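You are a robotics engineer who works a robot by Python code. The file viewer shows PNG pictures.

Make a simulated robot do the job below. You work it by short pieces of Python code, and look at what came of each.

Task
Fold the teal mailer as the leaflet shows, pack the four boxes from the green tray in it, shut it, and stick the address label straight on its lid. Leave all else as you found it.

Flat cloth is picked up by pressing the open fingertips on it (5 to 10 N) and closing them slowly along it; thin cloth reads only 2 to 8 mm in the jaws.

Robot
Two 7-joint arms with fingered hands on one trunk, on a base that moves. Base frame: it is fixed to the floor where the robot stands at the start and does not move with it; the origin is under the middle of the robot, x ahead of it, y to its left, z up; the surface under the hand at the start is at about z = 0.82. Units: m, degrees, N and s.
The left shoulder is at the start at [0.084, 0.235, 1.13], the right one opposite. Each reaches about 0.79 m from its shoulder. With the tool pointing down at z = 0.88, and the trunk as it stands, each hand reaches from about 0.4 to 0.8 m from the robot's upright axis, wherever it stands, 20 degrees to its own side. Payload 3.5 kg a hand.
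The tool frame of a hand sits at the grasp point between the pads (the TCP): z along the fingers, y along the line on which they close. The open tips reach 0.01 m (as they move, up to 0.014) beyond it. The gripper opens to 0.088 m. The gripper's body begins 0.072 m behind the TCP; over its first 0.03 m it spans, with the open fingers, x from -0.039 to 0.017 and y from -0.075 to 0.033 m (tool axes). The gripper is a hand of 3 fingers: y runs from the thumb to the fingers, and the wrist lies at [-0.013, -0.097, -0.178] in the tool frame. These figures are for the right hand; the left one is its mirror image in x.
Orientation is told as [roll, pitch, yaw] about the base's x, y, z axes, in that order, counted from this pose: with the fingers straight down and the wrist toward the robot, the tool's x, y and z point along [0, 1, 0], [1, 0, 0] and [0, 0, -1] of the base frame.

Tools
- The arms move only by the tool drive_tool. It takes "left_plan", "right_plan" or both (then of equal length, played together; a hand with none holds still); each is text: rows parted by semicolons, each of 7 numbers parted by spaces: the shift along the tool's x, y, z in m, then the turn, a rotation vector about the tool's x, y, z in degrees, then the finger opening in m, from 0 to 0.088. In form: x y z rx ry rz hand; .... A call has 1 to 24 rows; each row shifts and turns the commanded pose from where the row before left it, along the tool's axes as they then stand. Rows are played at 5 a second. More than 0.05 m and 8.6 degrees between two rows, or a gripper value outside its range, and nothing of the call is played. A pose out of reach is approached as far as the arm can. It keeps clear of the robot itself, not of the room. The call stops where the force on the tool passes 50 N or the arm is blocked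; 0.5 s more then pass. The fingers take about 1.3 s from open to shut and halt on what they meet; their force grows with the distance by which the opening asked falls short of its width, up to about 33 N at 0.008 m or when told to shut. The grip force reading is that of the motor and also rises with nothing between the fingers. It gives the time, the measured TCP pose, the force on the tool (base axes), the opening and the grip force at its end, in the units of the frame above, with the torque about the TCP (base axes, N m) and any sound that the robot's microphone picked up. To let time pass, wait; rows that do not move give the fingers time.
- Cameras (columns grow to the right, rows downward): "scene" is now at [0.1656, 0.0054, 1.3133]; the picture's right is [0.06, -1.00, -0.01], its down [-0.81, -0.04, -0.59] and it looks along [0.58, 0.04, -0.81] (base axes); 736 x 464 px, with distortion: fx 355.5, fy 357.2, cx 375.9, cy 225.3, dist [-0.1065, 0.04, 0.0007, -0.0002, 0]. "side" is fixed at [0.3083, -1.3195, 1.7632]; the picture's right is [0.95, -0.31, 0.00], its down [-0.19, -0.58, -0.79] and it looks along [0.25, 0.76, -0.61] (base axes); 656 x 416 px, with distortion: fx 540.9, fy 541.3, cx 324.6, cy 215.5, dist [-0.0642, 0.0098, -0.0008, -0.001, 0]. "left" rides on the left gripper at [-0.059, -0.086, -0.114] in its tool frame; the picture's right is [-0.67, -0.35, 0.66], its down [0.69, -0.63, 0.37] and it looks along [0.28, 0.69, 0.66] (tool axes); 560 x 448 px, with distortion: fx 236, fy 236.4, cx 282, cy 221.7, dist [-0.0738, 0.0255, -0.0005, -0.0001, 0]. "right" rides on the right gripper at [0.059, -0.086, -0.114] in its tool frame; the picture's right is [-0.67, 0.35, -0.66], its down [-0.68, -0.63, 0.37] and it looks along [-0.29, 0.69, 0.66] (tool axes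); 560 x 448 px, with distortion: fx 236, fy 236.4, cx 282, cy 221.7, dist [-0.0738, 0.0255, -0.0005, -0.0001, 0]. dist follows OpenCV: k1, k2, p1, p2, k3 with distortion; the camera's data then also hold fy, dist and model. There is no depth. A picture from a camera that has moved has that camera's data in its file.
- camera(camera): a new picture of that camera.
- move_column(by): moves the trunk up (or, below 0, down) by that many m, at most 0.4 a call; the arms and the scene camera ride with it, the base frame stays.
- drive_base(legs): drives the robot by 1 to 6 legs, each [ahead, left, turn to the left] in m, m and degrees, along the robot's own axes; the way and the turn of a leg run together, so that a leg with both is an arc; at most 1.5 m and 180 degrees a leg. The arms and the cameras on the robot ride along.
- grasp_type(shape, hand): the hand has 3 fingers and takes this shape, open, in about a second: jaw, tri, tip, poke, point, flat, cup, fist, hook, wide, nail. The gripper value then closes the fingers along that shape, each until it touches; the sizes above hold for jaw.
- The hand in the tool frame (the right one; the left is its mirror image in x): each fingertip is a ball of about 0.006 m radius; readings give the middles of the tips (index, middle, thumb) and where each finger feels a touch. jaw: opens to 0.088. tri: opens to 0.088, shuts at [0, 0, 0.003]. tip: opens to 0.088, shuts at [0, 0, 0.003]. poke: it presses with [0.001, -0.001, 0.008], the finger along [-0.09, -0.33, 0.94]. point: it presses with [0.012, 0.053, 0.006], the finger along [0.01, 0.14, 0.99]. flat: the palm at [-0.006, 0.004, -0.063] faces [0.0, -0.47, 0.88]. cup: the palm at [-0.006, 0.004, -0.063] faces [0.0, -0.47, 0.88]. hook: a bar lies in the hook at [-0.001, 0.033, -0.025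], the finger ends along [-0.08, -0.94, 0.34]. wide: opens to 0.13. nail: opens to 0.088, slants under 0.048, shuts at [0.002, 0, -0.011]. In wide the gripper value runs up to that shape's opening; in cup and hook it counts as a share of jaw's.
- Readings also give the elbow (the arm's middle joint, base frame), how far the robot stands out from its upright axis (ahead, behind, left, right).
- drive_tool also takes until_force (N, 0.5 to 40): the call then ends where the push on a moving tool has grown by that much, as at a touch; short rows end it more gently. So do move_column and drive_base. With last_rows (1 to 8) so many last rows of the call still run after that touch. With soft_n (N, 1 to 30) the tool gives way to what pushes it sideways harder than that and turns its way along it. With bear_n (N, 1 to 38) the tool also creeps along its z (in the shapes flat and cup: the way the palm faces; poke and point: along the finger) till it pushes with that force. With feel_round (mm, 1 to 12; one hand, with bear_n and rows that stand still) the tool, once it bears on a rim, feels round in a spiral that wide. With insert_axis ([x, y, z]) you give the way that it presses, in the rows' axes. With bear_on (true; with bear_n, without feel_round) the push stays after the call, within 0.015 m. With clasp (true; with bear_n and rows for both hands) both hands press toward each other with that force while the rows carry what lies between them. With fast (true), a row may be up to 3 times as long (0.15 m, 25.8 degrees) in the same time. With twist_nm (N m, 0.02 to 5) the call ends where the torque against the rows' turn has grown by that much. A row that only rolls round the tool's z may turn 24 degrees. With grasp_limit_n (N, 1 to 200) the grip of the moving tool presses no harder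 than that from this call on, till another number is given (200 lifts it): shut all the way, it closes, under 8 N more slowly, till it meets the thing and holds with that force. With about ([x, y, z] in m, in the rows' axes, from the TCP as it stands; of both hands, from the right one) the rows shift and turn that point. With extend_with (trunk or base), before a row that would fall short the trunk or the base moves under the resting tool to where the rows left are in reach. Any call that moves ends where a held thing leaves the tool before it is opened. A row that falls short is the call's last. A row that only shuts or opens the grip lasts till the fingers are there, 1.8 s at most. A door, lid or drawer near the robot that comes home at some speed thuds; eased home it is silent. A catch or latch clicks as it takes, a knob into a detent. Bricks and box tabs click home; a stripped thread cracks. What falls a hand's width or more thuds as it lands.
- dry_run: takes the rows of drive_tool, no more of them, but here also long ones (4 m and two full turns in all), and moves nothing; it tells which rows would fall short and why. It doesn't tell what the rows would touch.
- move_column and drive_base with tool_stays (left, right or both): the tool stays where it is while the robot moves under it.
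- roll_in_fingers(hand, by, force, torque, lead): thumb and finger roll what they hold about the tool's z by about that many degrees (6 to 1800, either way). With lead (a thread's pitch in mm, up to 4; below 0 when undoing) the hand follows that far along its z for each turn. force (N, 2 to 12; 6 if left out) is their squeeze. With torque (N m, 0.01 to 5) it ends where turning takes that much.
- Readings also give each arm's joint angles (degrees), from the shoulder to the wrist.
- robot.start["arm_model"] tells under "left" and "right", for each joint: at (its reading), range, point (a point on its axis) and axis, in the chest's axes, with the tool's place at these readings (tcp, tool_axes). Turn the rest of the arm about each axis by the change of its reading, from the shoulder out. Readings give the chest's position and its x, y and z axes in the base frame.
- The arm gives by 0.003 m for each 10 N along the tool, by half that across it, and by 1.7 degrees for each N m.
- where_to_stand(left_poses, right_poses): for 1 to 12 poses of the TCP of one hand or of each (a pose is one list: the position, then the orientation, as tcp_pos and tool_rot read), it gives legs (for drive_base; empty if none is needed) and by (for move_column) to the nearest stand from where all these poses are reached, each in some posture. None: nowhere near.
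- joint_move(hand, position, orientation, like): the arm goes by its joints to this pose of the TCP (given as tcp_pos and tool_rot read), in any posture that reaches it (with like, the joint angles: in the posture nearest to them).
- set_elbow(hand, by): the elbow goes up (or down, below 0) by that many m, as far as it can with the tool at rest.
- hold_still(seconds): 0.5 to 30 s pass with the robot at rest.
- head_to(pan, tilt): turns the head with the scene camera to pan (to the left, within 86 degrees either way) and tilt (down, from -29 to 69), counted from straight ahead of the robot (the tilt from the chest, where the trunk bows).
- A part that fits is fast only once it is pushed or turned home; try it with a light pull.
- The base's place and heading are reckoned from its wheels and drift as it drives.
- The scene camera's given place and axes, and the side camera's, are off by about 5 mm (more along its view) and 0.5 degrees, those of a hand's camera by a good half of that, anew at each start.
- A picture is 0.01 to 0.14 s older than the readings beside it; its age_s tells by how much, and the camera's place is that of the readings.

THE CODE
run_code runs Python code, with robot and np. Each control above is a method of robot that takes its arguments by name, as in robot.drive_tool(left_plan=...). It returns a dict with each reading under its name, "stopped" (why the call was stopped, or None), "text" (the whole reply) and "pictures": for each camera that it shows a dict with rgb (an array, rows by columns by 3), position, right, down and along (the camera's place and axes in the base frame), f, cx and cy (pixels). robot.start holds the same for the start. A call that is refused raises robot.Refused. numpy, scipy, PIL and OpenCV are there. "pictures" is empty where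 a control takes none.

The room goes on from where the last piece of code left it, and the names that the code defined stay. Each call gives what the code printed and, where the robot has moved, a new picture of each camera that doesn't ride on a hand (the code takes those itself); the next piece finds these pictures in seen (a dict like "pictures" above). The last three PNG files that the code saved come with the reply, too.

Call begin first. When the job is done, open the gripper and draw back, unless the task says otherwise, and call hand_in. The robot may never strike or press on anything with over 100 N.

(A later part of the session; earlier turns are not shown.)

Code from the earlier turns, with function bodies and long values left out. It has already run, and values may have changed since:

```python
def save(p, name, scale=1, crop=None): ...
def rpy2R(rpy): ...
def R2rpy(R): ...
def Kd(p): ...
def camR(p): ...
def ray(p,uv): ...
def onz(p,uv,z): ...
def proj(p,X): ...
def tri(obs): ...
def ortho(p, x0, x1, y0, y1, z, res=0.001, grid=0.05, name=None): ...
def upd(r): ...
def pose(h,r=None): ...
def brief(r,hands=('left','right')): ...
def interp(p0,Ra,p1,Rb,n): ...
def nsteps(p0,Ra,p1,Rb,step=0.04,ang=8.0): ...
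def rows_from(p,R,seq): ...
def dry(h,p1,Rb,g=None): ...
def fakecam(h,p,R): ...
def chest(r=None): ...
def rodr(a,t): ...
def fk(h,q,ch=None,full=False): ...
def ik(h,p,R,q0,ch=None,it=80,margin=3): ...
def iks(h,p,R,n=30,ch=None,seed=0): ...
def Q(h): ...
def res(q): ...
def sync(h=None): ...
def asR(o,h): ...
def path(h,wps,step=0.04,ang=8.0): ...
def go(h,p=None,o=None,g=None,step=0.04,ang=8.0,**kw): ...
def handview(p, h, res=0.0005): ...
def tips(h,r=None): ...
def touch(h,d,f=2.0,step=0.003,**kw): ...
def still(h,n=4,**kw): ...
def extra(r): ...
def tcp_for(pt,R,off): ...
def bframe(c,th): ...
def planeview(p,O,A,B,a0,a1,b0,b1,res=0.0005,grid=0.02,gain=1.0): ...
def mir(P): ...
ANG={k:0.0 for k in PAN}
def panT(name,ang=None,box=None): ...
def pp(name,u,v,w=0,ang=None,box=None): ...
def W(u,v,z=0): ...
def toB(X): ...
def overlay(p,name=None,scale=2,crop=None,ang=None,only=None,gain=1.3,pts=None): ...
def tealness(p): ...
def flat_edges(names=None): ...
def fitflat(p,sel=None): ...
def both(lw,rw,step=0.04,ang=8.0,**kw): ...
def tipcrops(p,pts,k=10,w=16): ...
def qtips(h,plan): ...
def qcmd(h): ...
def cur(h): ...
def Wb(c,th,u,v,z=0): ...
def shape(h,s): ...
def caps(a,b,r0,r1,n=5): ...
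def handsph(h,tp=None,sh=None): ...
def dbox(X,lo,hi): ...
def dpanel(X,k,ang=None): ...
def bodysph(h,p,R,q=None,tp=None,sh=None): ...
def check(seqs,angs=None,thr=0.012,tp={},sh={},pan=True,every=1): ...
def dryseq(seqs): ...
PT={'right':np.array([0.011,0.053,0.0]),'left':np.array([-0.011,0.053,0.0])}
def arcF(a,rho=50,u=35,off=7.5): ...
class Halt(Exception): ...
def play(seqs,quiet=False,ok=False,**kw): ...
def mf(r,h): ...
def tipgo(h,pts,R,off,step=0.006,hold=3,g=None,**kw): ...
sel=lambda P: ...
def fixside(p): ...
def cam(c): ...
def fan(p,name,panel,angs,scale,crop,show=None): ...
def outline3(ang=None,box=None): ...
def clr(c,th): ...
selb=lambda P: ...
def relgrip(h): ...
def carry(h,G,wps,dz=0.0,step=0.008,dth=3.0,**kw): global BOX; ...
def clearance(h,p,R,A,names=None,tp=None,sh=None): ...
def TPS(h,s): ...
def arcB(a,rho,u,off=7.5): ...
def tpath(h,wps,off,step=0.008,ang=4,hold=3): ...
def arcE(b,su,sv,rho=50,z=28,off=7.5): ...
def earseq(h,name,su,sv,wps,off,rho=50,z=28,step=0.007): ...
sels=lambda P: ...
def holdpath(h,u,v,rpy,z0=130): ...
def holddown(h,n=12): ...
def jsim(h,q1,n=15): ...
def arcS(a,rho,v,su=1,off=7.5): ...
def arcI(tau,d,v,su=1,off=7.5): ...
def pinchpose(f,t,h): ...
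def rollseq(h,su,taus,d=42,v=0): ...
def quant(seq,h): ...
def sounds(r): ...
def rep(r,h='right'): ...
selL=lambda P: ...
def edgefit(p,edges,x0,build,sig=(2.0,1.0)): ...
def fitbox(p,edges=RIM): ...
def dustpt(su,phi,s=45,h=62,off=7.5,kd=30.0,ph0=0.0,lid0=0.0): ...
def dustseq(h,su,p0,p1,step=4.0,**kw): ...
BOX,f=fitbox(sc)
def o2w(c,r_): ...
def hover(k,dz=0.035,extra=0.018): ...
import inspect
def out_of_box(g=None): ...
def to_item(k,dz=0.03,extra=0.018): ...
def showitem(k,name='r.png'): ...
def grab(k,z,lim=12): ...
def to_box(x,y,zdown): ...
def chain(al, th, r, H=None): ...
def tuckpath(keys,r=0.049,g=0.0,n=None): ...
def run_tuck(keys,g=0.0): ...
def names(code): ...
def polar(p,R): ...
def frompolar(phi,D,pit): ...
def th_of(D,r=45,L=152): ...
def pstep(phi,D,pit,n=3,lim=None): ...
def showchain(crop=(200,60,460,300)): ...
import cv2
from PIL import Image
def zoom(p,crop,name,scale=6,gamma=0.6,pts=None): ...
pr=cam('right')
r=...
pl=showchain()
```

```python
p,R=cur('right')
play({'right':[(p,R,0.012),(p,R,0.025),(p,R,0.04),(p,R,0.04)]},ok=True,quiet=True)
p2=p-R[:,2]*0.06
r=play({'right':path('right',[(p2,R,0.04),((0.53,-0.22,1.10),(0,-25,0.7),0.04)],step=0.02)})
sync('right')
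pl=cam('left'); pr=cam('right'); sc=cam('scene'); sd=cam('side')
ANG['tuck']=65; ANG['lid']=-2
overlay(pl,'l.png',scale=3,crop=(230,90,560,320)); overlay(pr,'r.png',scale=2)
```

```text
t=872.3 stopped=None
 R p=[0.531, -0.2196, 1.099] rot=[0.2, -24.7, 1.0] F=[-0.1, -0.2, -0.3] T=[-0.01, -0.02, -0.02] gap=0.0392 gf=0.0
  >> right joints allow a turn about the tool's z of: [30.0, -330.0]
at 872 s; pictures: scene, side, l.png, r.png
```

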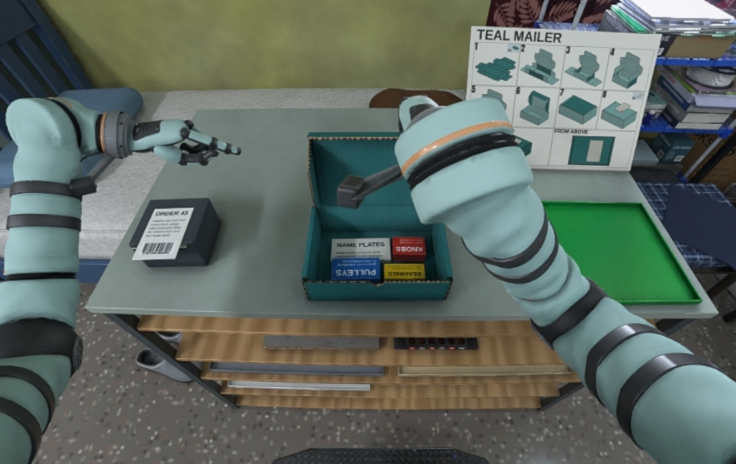

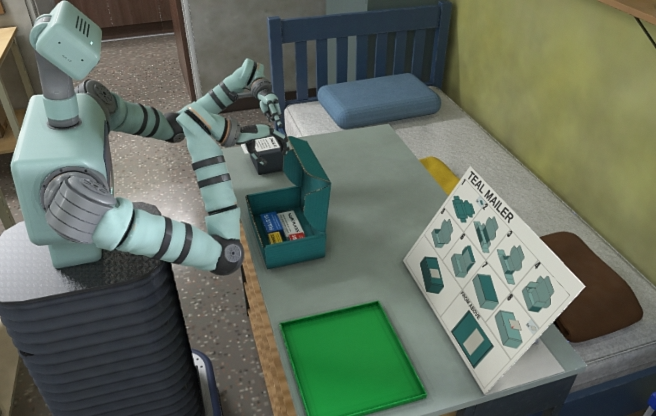

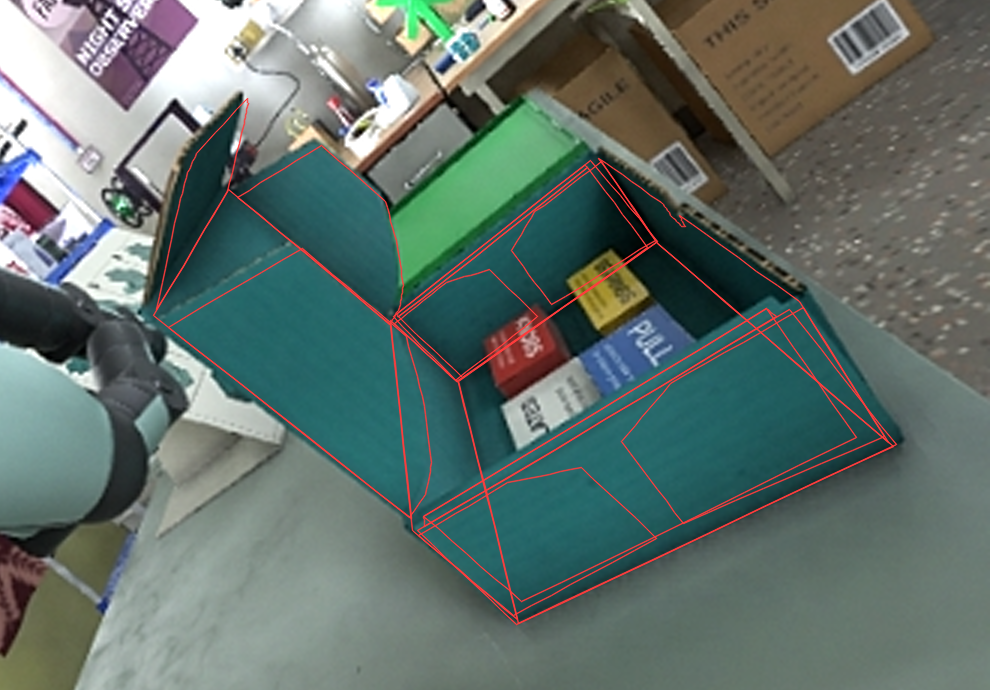

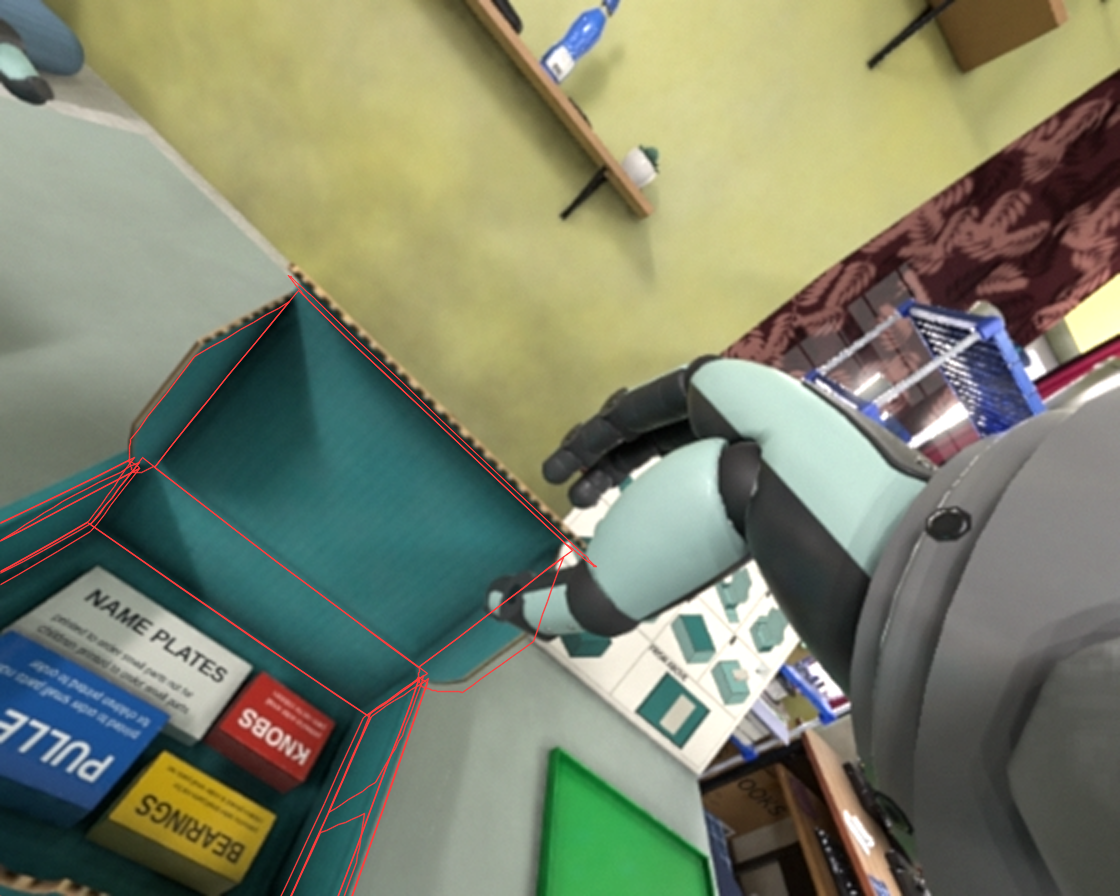

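```python
print(fitbox(sc))
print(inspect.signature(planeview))
def sideview(p,u,name,x0=0.45,x1=0.70,z0=0.81,z1=1.10,res=0.0003,gamma=0.65,pts=None):
    xs=np.arange(x0,x1,res); zs=np.arange(z1,z0,-res); X,Z=np.meshgrid(xs,zs)
    t=np.radians(BOX['th']); Y=BOX['c'][1]-u/1000/np.cos(t)+(X-BOX['c'][0])*np.tan(t)
    q=np.array(proj(p,np.stack([X,Y,Z],-1).reshape(-1,3))).reshape(-1,2)
    im=cv2.remap(p['rgb'],q[:,0].reshape(X.shape).astype(np.float32),q[:,1].reshape(X.shape).astype(np.float32),cv2.INTER_CUBIC)
    im=(255*(im/255.)**gamma).astype(np.uint8).copy()
    for x in np.arange(np.ceil(x0*50)/50,x1,0.02):
        for z in np.arange(np.ceil(z0*50)/50,z1,0.02):
            cv2.drawMarker(im,(int((x-x0)/res),int((z1-z)/res)),(255,255,0),cv2.MARKER_CROSS,7,1)
        cv2.putText(im,'%.2f'%x,(int((x-x0)/res)-15,12),cv2.FONT_HERSHEY_SIMPLEX,0.4,(255,0,0),1)
    for z in np.arange(np.ceil(z0*50)/50,z1,0.02): cv2.putText(im,'%.2f'%z,(2,int((z1-z)/res)+4),cv2.FONT_HERSHEY_SIMPLEX,0.4,(255,0,0),1)
    if pts is not None:
        for P in pts: cv2.circle(im,(int((P[0]-x0)/res),int((z1-P[2])/res)),4,(255,0,255),1)
    Image.fromarray(im).save(name); return im
print(np.shape(proj(pl,np.zeros((5,3))+[0.5,-0.1,0.9])))
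sideview(pl,-116,'a.png',z1=0.93); sideview(pl,-103,'b.png',x0=0.55,z0=0.87)
print(pl['position'])
```

```text
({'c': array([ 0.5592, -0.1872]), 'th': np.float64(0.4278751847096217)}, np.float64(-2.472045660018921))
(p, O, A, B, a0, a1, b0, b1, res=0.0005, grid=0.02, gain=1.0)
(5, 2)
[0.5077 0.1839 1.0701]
at 872 s; pictures: a.png, b.png
```

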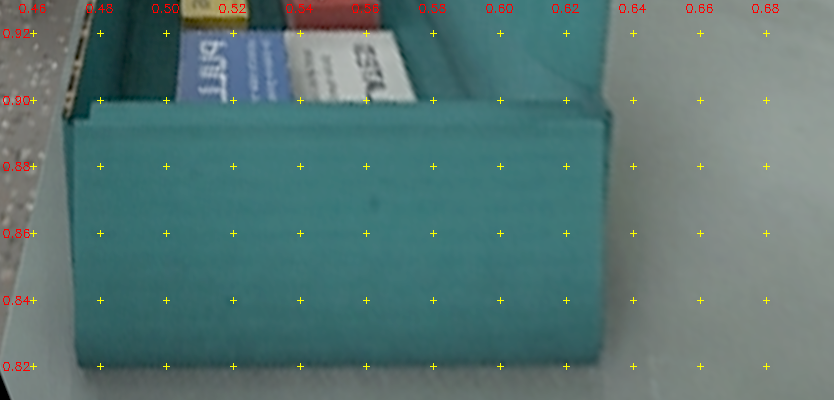

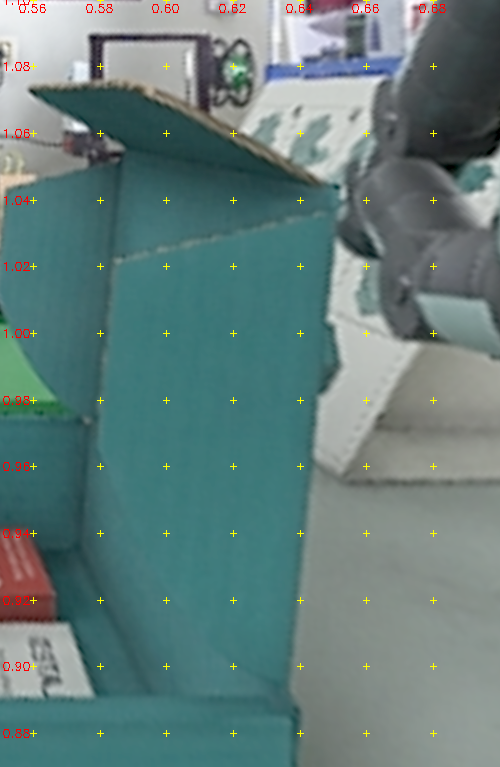

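```python
L1=0.150; HG=np.array([0.634,-0.1865,0.893]); BOX['th']=0.5
def frame2():
    y=np.radians(BOX['th']); return np.array([np.cos(y),np.sin(y),0]),np.array([-np.sin(y),np.cos(y),0]),np.array([0,0,1.])
def dirs(a):
    ex,ey,ez=frame2(); a=np.radians(a)
    return -np.sin(a)*ex+np.cos(a)*ez, np.cos(a)*ex+np.sin(a)*ez   # along, outer normal
def on_tuck(al,th,r,off=0.0065):
    d,n=dirs(al); C=HG+L1*d; d2,n2=dirs(al+th); return C+r*d2+off*n2
def on_lid(al,s,off=0.0065):
    d,n=dirs(al); return HG+(L1-s)*d+off*n
def thumbpose(T,pit,g):
    R=rpy2R([0,pit,BOX['th']]); return T-R@np.array([0,-(g/2+0.0063),0.0015]),R,g
def tpath2(keys,g=0.088,da=2.5):
    out=[]
    for k0,k1 in zip(keys[:-1],keys[1:]):
        k0=np.array(k0,float); k1=np.array(k1,float)
        m=int(np.ceil(max(abs(k1[0]-k0[0])/da,abs(k1[1]-k0[1])/4,abs(k1[3]-k0[3])/4,1)))
        for i in range(1,m+1):
            al,th,r,pit=k0+(k1-k0)*i/m
            out.append(thumbpose(on_tuck(al,th,r/1000),pit,g))
    return out
K2=[(-5,66,38,-8),(10,75,35.5,-8),(25,81,33.5,-8),(45,81,31.5,-8)]
pa,Ra,_=thumbpose(on_tuck(-5,66,0.038),-8,0.088)
app=path('right',[((0.58,-0.20,1.13),Ra,0.088),(pa+[0,0,0.045],Ra,0.088),(pa+[0,0,0.012],Ra,0.088)],step=0.025)
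full=tpath2(K2); print(pa,len(app),len(full))
dryseq({'right':app+full[1::2]})
```

```text
[ 0.6666 -0.1862  1.075 ] 9 20
every row is in reach
at 872 s; pictures: scene, side
```

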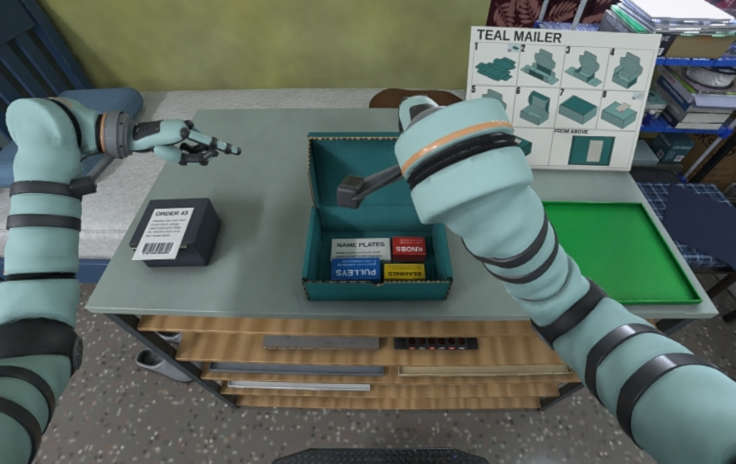

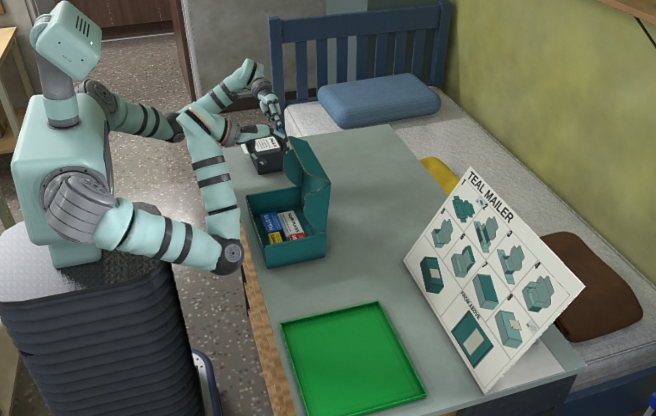

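```python
play({'right':app},quiet=True)
def lidview(al,th,crop=(230,90,560,320),ang=None):
    global pl
    pl=cam('left'); ANG['lid']=al+3; ANG['tuck']=th
    sideview(pl,-103,'b.png',x0=0.44,x1=0.70,z0=0.86,z1=1.10,res=0.0004,pts=[HG,on_lid(al,0,0),on_tuck(al,th,0.063,0)])
def seg(rows,f=8):
    r=play({'right':rows+[rows[-1]]*5},ok=True,until_force=f)
    print('meanF',np.round(mf(r,'right'),2)); return r
r=seg(path('right',[(pa,Ra,0.088)],step=0.004)+tpath2(K2[:2]))
lidview(10,75)
```

```text
t=878.2 stopped=None
 R p=[0.6224, -0.1863, 1.0591] rot=[-0.2, -7.7, 0.5] F=[0.1, 0.1, 2.2] T=[0.0, 0.11, 0.02] gap=0.0773 gf=0.1
  >> left_mean force: [0.01, -0.1, 0.03]
  >> right_mean force: [0.1, -0.92, 1.72]
  >> right_touch: [-, -, [0.0041, -0.05, 0.0069]]
  >> right joints allow a turn about the tool's z of: [40.0, -140.0]
meanF [ 0.1  -0.92  1.72]
at 879 s; pictures: scene, side, b.png
```

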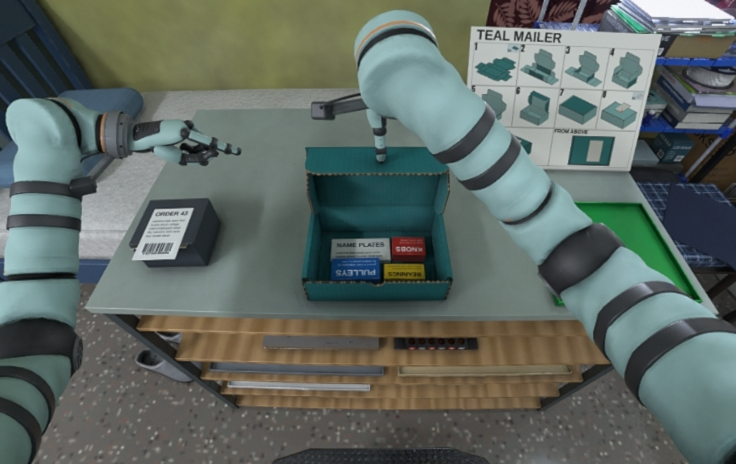

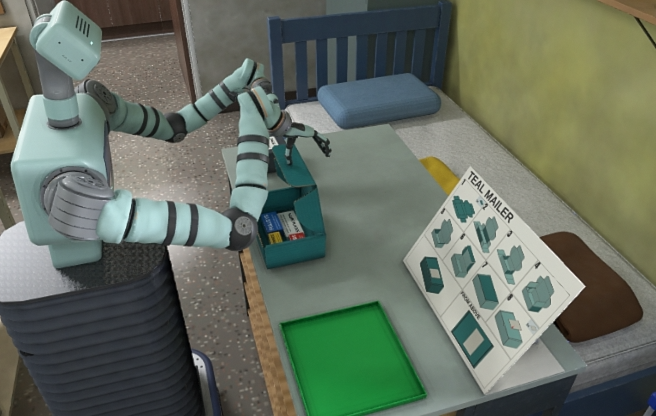

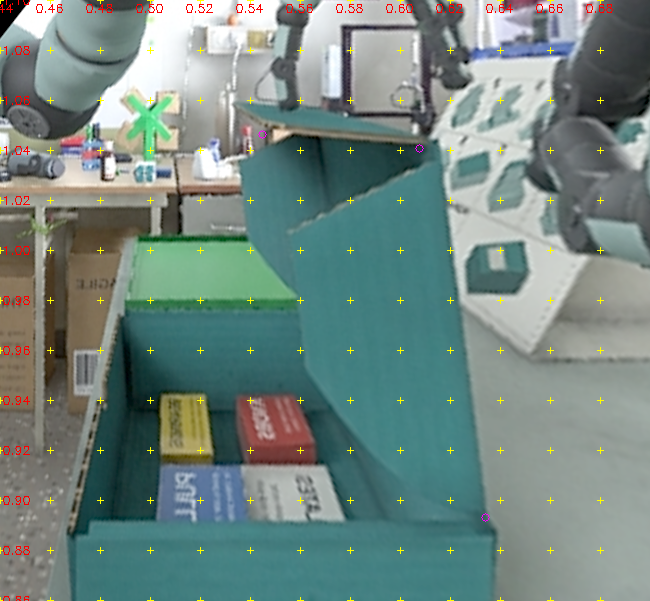

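```python
print(r['right_fingertips'])
r=seg(tpath2(K2[1:3])); print(r['right_fingertips'])
lidview(25,81)
sc=cam('scene'); zoom(sc,(285,140,470,310),'s.png',5,gamma=0.7)
```

```text
[[0.0052, 0.0493, 0.0017], [-0.0092, 0.0501, 0.0023], [-0.0002, -0.0459, 0.0009]]
t=883.9 stopped=None
 R p=[0.5856, -0.1863, 1.0361] rot=[-0.1, -7.6, 0.5] F=[0.4, -0.9, 3.3] T=[-0.01, 0.12, 0.02] gap=0.0773 gf=0.0
  >> left_mean force: [0.0, -0.1, 0.16]
  >> right_mean force: [-0.05, -0.29, 2.59]
  >> right_touch: [-, -, [0.0007, -0.0471, 0.0068]]
  >> right joints allow a turn about the tool's z of: [20.0, -160.0]
meanF [-0.05 -0.29  2.59]
[[0.0052, 0.0493, 0.0017], [-0.0092, 0.0501, 0.0023], [-0.0002, -0.0459, 0.0009]]
at 886 s; pictures: scene, side, b.png, s.png
```

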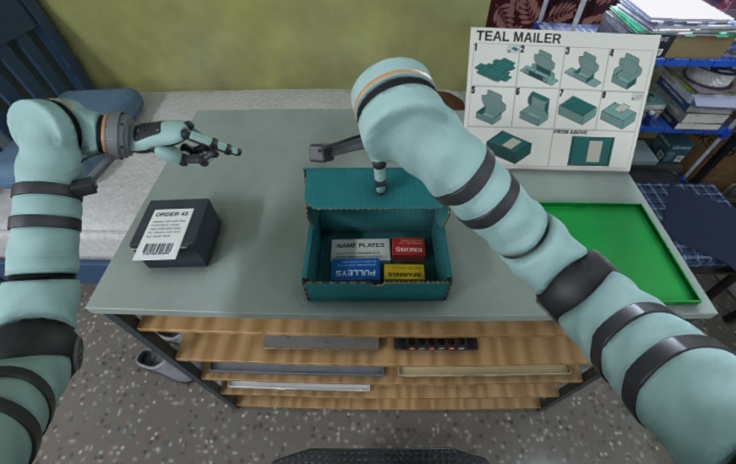

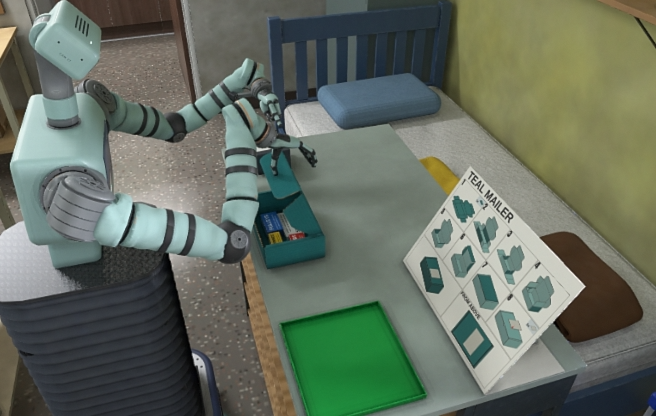

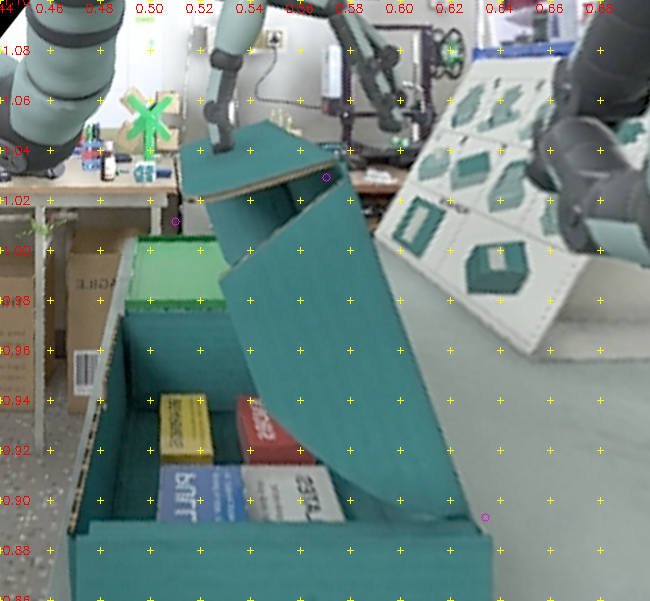

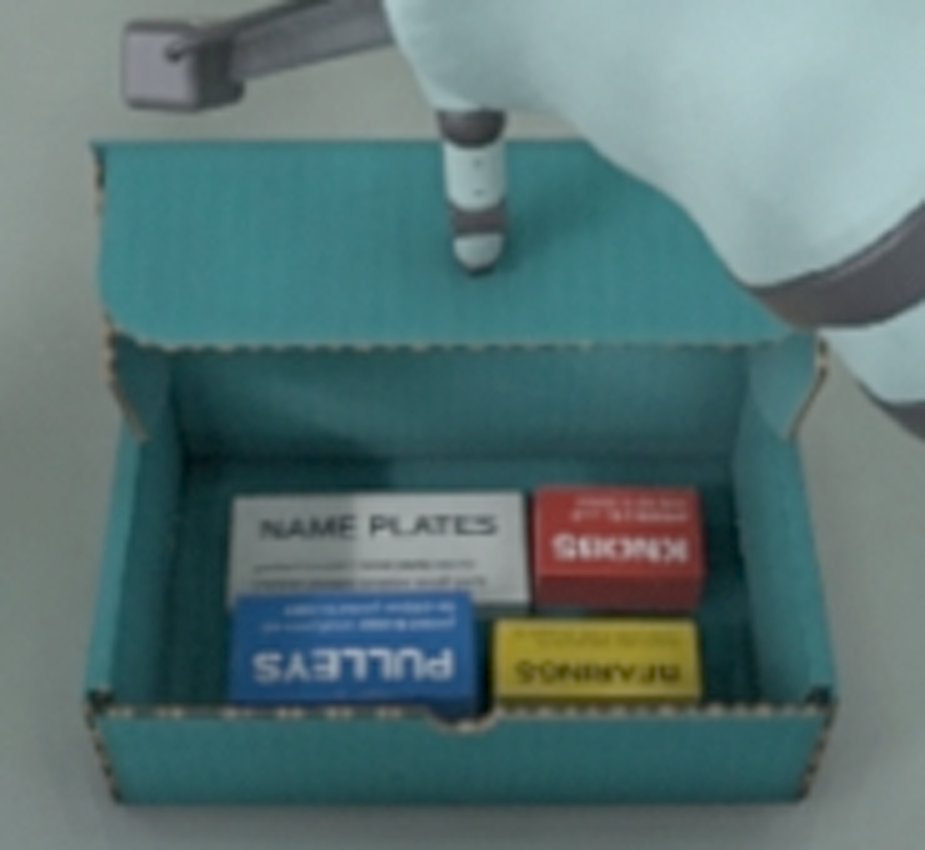

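```python
HG=np.array([0.630,-0.1865,0.893]); L1=0.151
def thumbpose(T,pit,g):
    R=rpy2R([0,pit,BOX['th']]); return T-R@np.array([0,-0.046,0.001]),R,g
Tm=tips('right')[2]
def solve_chain(T,r):
    from scipy.optimize import least_squares
    s=least_squares(lambda x:(on_tuck(x[0],x[1],r)-T)[[0,2]]*1000,[30,80]); return s.x
print(Tm,[np.round(solve_chain(Tm,r),1) for r in (0.030,0.033,0.036,0.04)])
a0,t0=solve_chain(Tm,0.036)
r=seg(tpath2([(a0,t0,36,-8),(33,82,35,-8),(45,82,34,-8)]),f=5)
lidview(45,82)
sc=cam('scene'); zoom(sc,(285,140,470,310),'s.png',5,gamma=0.7)
```

```text
[ 0.5402 -0.1869  1.0291] [array([23.1, 84.3]), array([21.9, 86. ]), array([20.8, 87.4]), array([19.2, 89.1])]
t=891.9 stopped=None
 R p=[0.5371, -0.186, 0.9911] rot=[-0.1, -7.7, 0.4] F=[-0.3, -0.5, 2.0] T=[0.02, 0.11, -0.01] gap=0.0770 gf=0.1
  >> left_mean force: [0.09, -0.16, 0.07]
  >> right_mean force: [-0.33, -0.06, 1.97]
  >> right_touch: [-, -, [0.0005, -0.0431, 0.005]]
  >> right joints allow a turn about the tool's z of: [10.0, -180.0]
meanF [-0.33 -0.06  1.97]
at 894 s; pictures: scene, side, b.png, s.png
```

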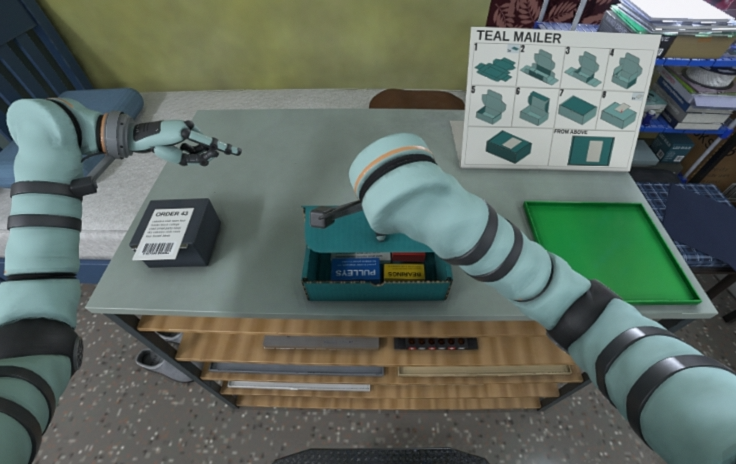

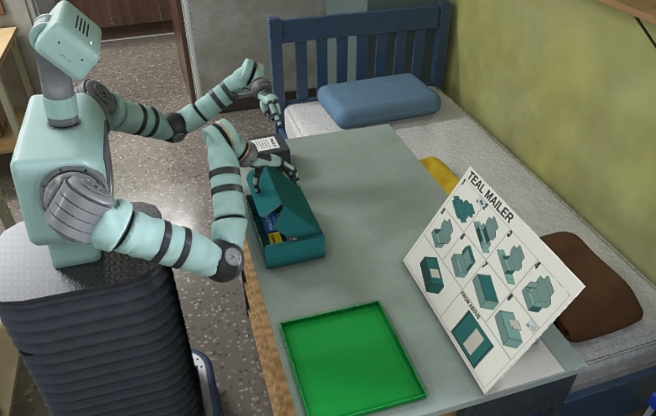

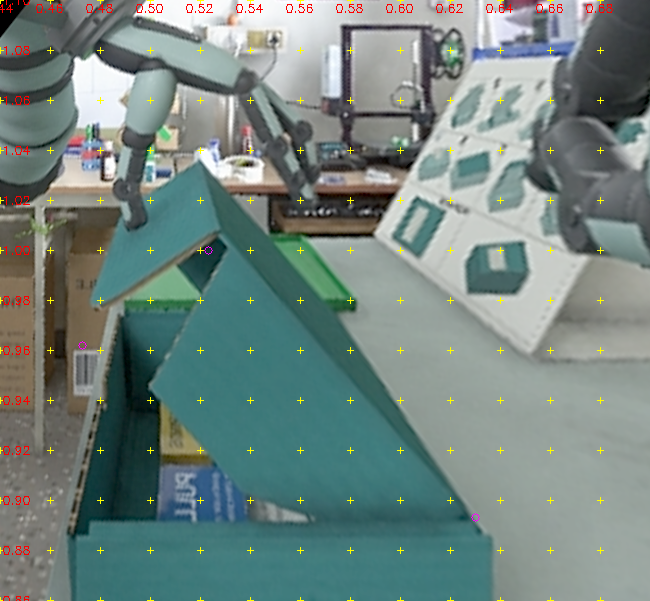

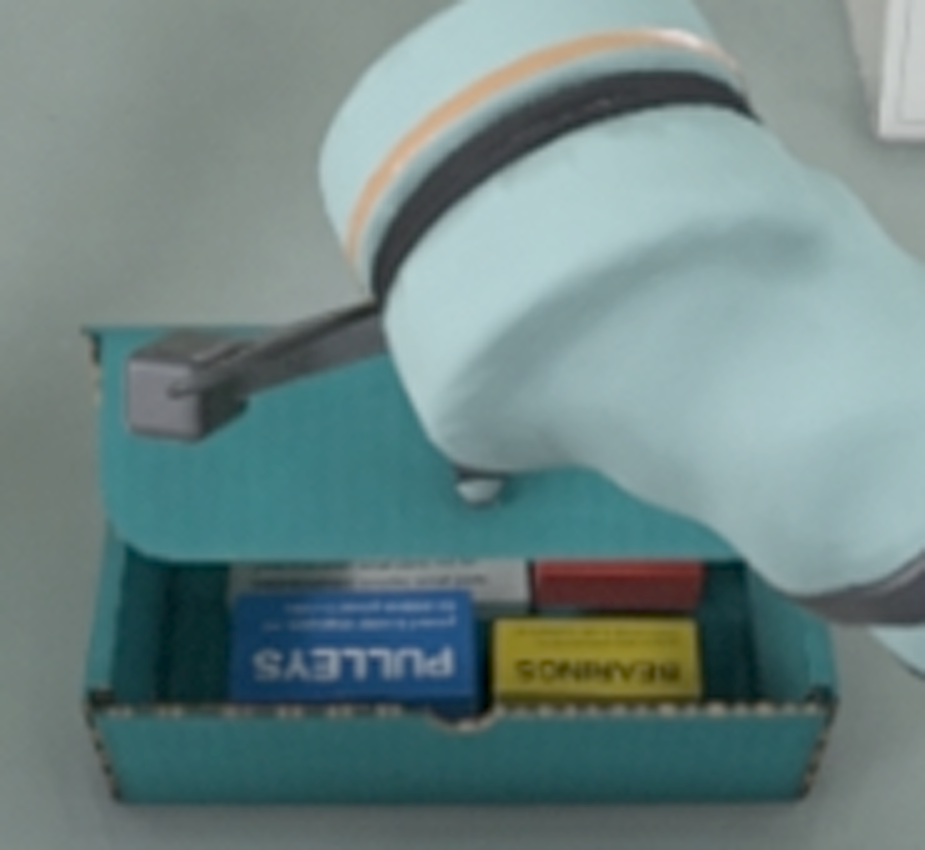

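```python
Tm=tips('right')[2]; print(Tm,[np.round(solve_chain(Tm,r),1) for r in (0.038,0.041,0.044,0.047)])
p,R=cur('right'); Tc=p+R@np.array([0,-0.046,0.001])
a0,t0=solve_chain(Tc,0.043); print(a0,t0)
r=seg(tpath2([(a0,t0,43,-8),(a0+15,t0+4,42,-8)]),f=5)
print(r['right_fingertips'])
pl=cam('left'); Tm=tips('right')[2]; a1,t1=solve_chain(Tm,0.042); print(a1,t1)
sideview(pl,-103,'b.png',x0=0.44,x1=0.66,z0=0.86,z1=1.02,res=0.00025,pts=[HG,on_lid(a1,0,0),on_tuck(a1,t1,0.063,0)])
pr=cam('right'); zoom(pr,(0,0,560,448),'r.png',2,gamma=0.7)
```

```text
[ 0.4919 -0.1855  0.9835] [array([43.7, 84.9]), array([42.6, 86.4]), array([41.4, 87.8]), array([40.3, 89. ])]
41.51076187316655 86.82188881512172
t=898.6 stopped=None
 R p=[0.5205, -0.1881, 0.9527] rot=[-0.2, -7.7, 0.5] F=[-2.3, -0.1, 0.9] T=[-0.02, 0.08, -0.02] gap=0.0772 gf=0.1
  >> left_mean force: [0.06, 0.13, 0.12]
  >> right_mean force: [-1.96, -0.02, 1.52]
  >> right_touch: [-, -, [0.0009, -0.0429, 0.0042]]
  >> right joints allow a turn about the tool's z of: [30.0, -330.0]
meanF [-1.96 -0.02  1.52]
[[0.0052, 0.0493, 0.0017], [-0.0092, 0.0501, 0.0023], [-0.0002, -0.047, 0.0009]]
56.711350431135536 87.687777964476
at 901 s; pictures: scene, side, b.png, r.png
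```

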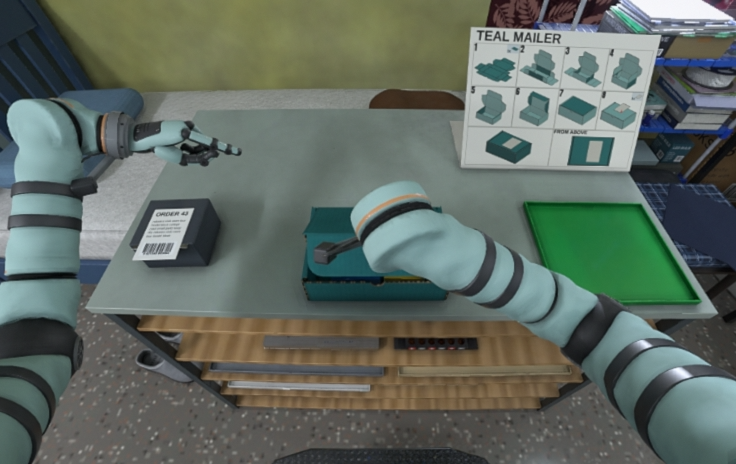

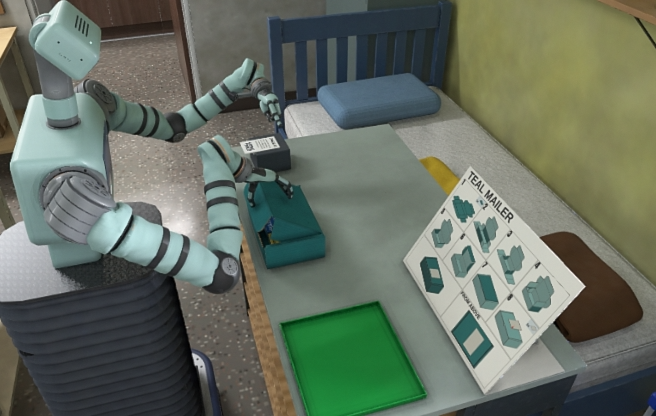

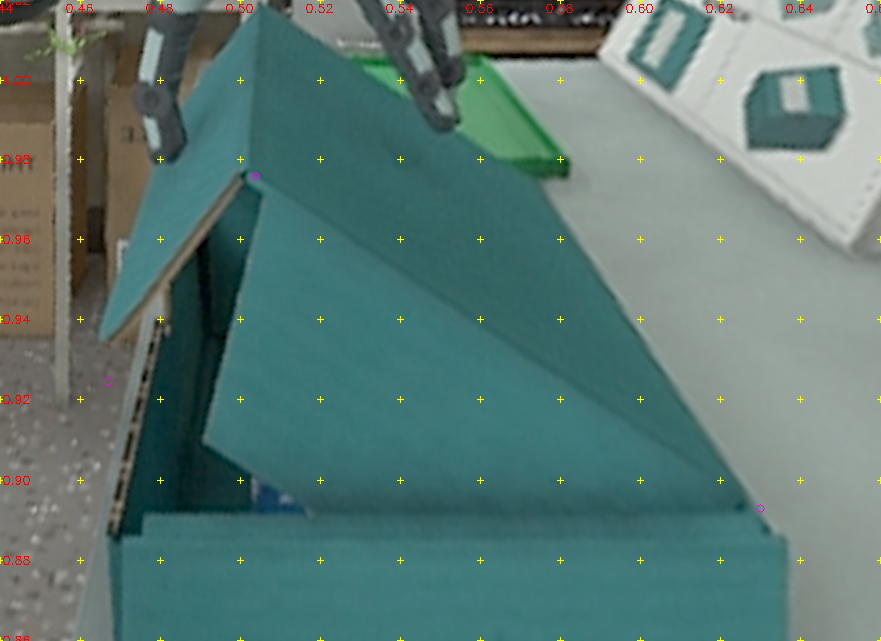

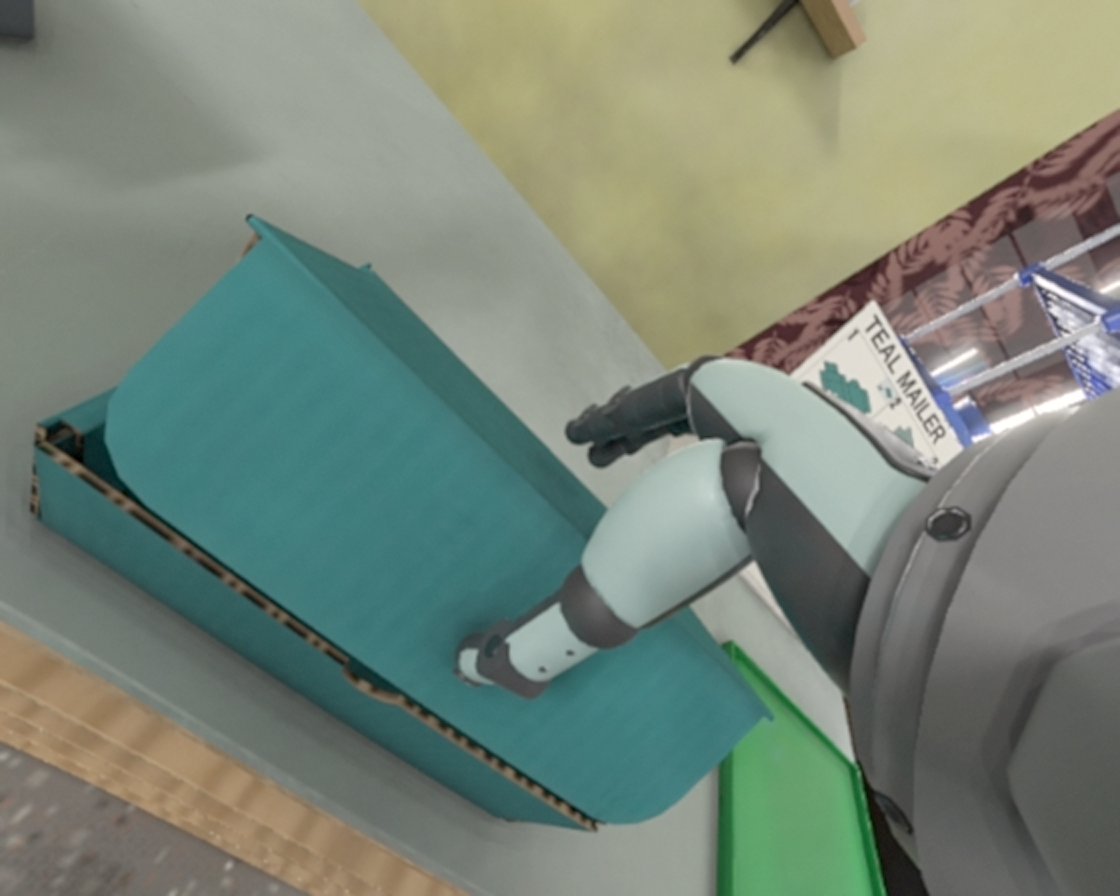

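```python
from scipy.spatial.transform import Rotation as Rot
print(PT, tips('left')[0], pose('left')[0])
PTL=np.array([-0.0108,0.0495,0.0017])
def Rstop(lean=8,pit=-10,yaw=-90):
    return Rot.from_euler('y',lean,degrees=True).as_matrix()@rpy2R([0,pit,yaw])
Rs=Rstop(); print(Rs@np.array([0.01,0.14,0.99]))
def ltip(P,R): return np.array(P)-R@PTL
lw=path('left',[(ltip((0.655,-0.06,0.97),Rs),Rs,0.088),(ltip((0.657,-0.172,0.95),Rs),Rs,0.088),(ltip((0.655,-0.172,0.862),Rs),Rs,0.088)],step=0.025,ang=6)
print(len(lw)); dryseq({'left':lw})
w=ltip((0.655,-0.172,0.862),Rs)+Rs@np.array([0.013,-0.097,-0.178]); print('wrist',w,'cam',ltip((0.655,-0.172,0.862),Rs)+Rs@np.array([-0.059,-0.086,-0.114]))
```

```text
{'right': array([0.011, 0.053, 0.   ]), 'left': array([-0.011,  0.053,  0.   ])} [0.6023 0.0261 1.0448] [0.6011 0.0699 1.0194]
[-0.1224 -0.3098 -0.9428]
14
left hand would fall short: row 12, 13, 14 (row 12: the arm is stretched; short by 0.011 m and 0.0 degrees; the last pose is in reach with the trunk moved by -0.1 m; with extend_with the robot looks for a place from which the rows are in reach)
wrist [0.6997 0.0035 1.0087] cam [ 0.6199 -0.0185  0.9582]
at 903 s; pictures: scene, side
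```

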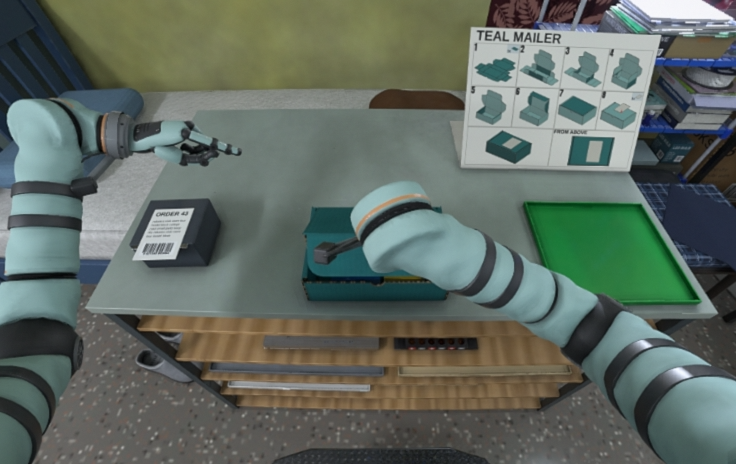

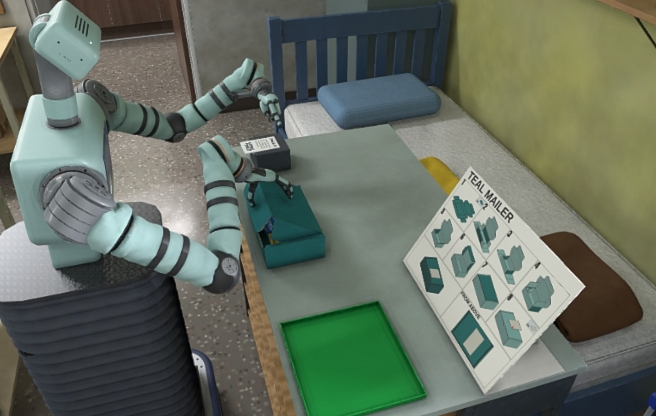

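```python
print('\n'.join(l for l in r['text'].split('\n') if not l.startswith(('left_','right_')))[:1500])
Rs=Rstop(14,-8,-90)
P=ltip((0.652,-0.172,0.855),Rs)
print(robot.where_to_stand(left_poses=[list(P)+list(R2rpy(Rs))],right_poses=[list(pose('right')[0])+list(R2rpy(pose('right')[1]))])['text'])
```

```text
time: 898.6
right joints allow a turn about the tool's z of: [30.0, -330.0]
trunk travel left (down, up): [-0.249, 0.206]
robot x, y, heading: [0.0608, -0.1846, 0.3]
stands out: [0.566, 0.251, 0.479, 0.333]
chest position: [0.0664, -0.1857, 1.1732]
chest axes: [[0.9933, 0.0067, -0.1151], [-0.0068, 1.0, -0.0011], [0.1151, 0.0019, 0.9934]]
head pan, tilt: [-0.1, 44.0]
legs: [[0.075, 0.0, 0.0], [0.0, 0.0, -15.0]]
by: -0.1
at 905 s; pictures: scene, side
```

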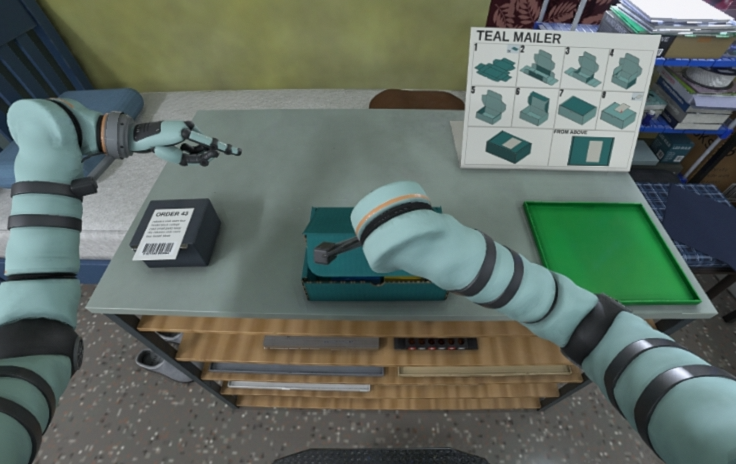

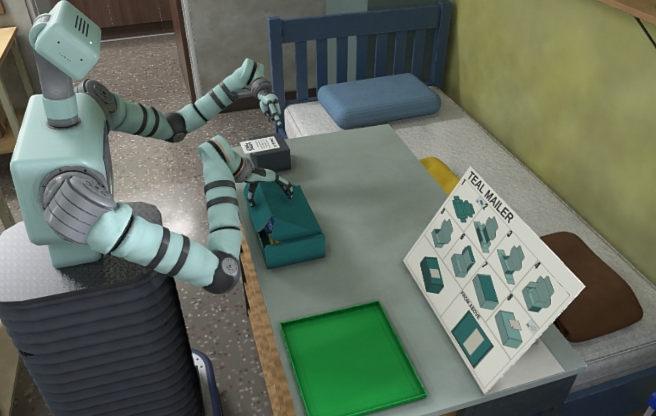

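```python
pb=pose('right')[0].copy()
r=upd(robot.move_column(by=-0.06,tool_stays='both')); print(r['stopped'], pose('right')[0]-pb)
r=upd(robot.drive_base(legs=[[0.03,0,0]],tool_stays='both')); print(r['stopped'], pose('right')[0]-pb)
sync()
r=still('right',5); print(mf(r,'right'), r['right_touch'], Q('right'), Q('left'))
pl=cam('left'); Tm=tips('right')[2]; a1,t1=solve_chain(Tm,0.042); print(a1,t1)
sideview(pl,-103,'b.png',x0=0.44,x1=0.66,z0=0.81,z1=1.02,res=0.00025,pts=[HG,on_lid(a1,0,0),on_tuck(a1,t1,0.063,0)])
lw=path('left',[(ltip((0.655,-0.06,0.97),Rs),Rs,0.088),(ltip((0.657,-0.172,0.95),Rs),Rs,0.088),(ltip((0.654,-0.172,0.855),Rs),Rs,0.088)],step=0.025,ang=6)
print(len(lw)); dryseq({'left':lw})
```

```text
None [ 0.0002 -0.0003  0.0001]
None [ 0.0001 -0.0004  0.    ]
[-1.33  0.43  1.06] [None, None, [0.0004, -0.0424, 0.005]] [  44.5  -12.5  -26.8  123.6   49.2 -165.3   98.7] [  44.7   43.6   12.6   90.7  138.3 -109.8   -9.9]
56.58504595174918 90.49356997651124
15
every row is in reach
at 918 s; pictures: scene, side, b.png
```

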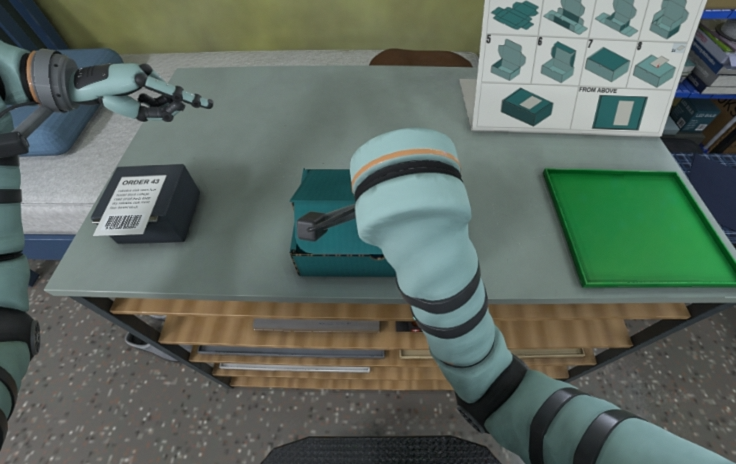

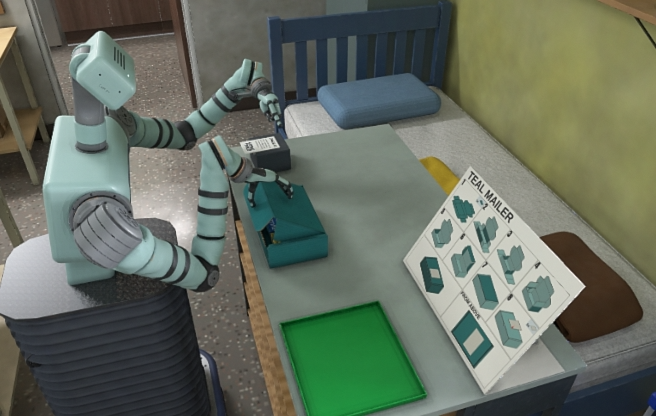

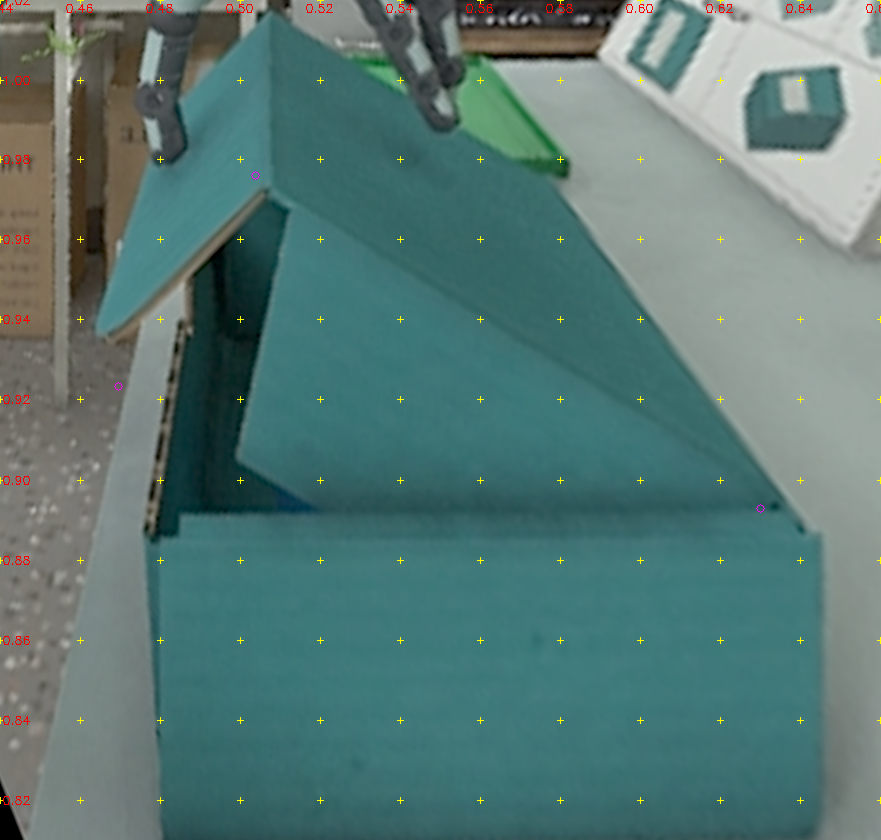

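```python
sideview(pl,-116,'a.png',x0=0.46,x1=0.66,z0=0.81,z1=0.91,res=0.0002)
HG=np.array([0.6385,-0.1868,0.893])
p,R=cur('right'); Tc=p+R@np.array([0,-0.046,0.001])
print([np.round(solve_chain(Tc,r_),1) for r_ in (0.036,0.039,0.042)])
a0,t0=solve_chain(Tc,0.040)
K3=[(a0,t0,40,-8),(61,101,38,-6),(66,101,38,-9),(73,101,38,-16)]
rows=tpath2(K3); print(len(rows)); dryseq({'right':rows})
print(r['right_elbow'])
```

```text
[array([61.4, 73. ]), array([60.2, 75.6]), array([58.9, 77.8])]
12
every row is in reach
[0.3099, -0.3174, 0.8706]
at 920 s; pictures: scene, side, a.png
```

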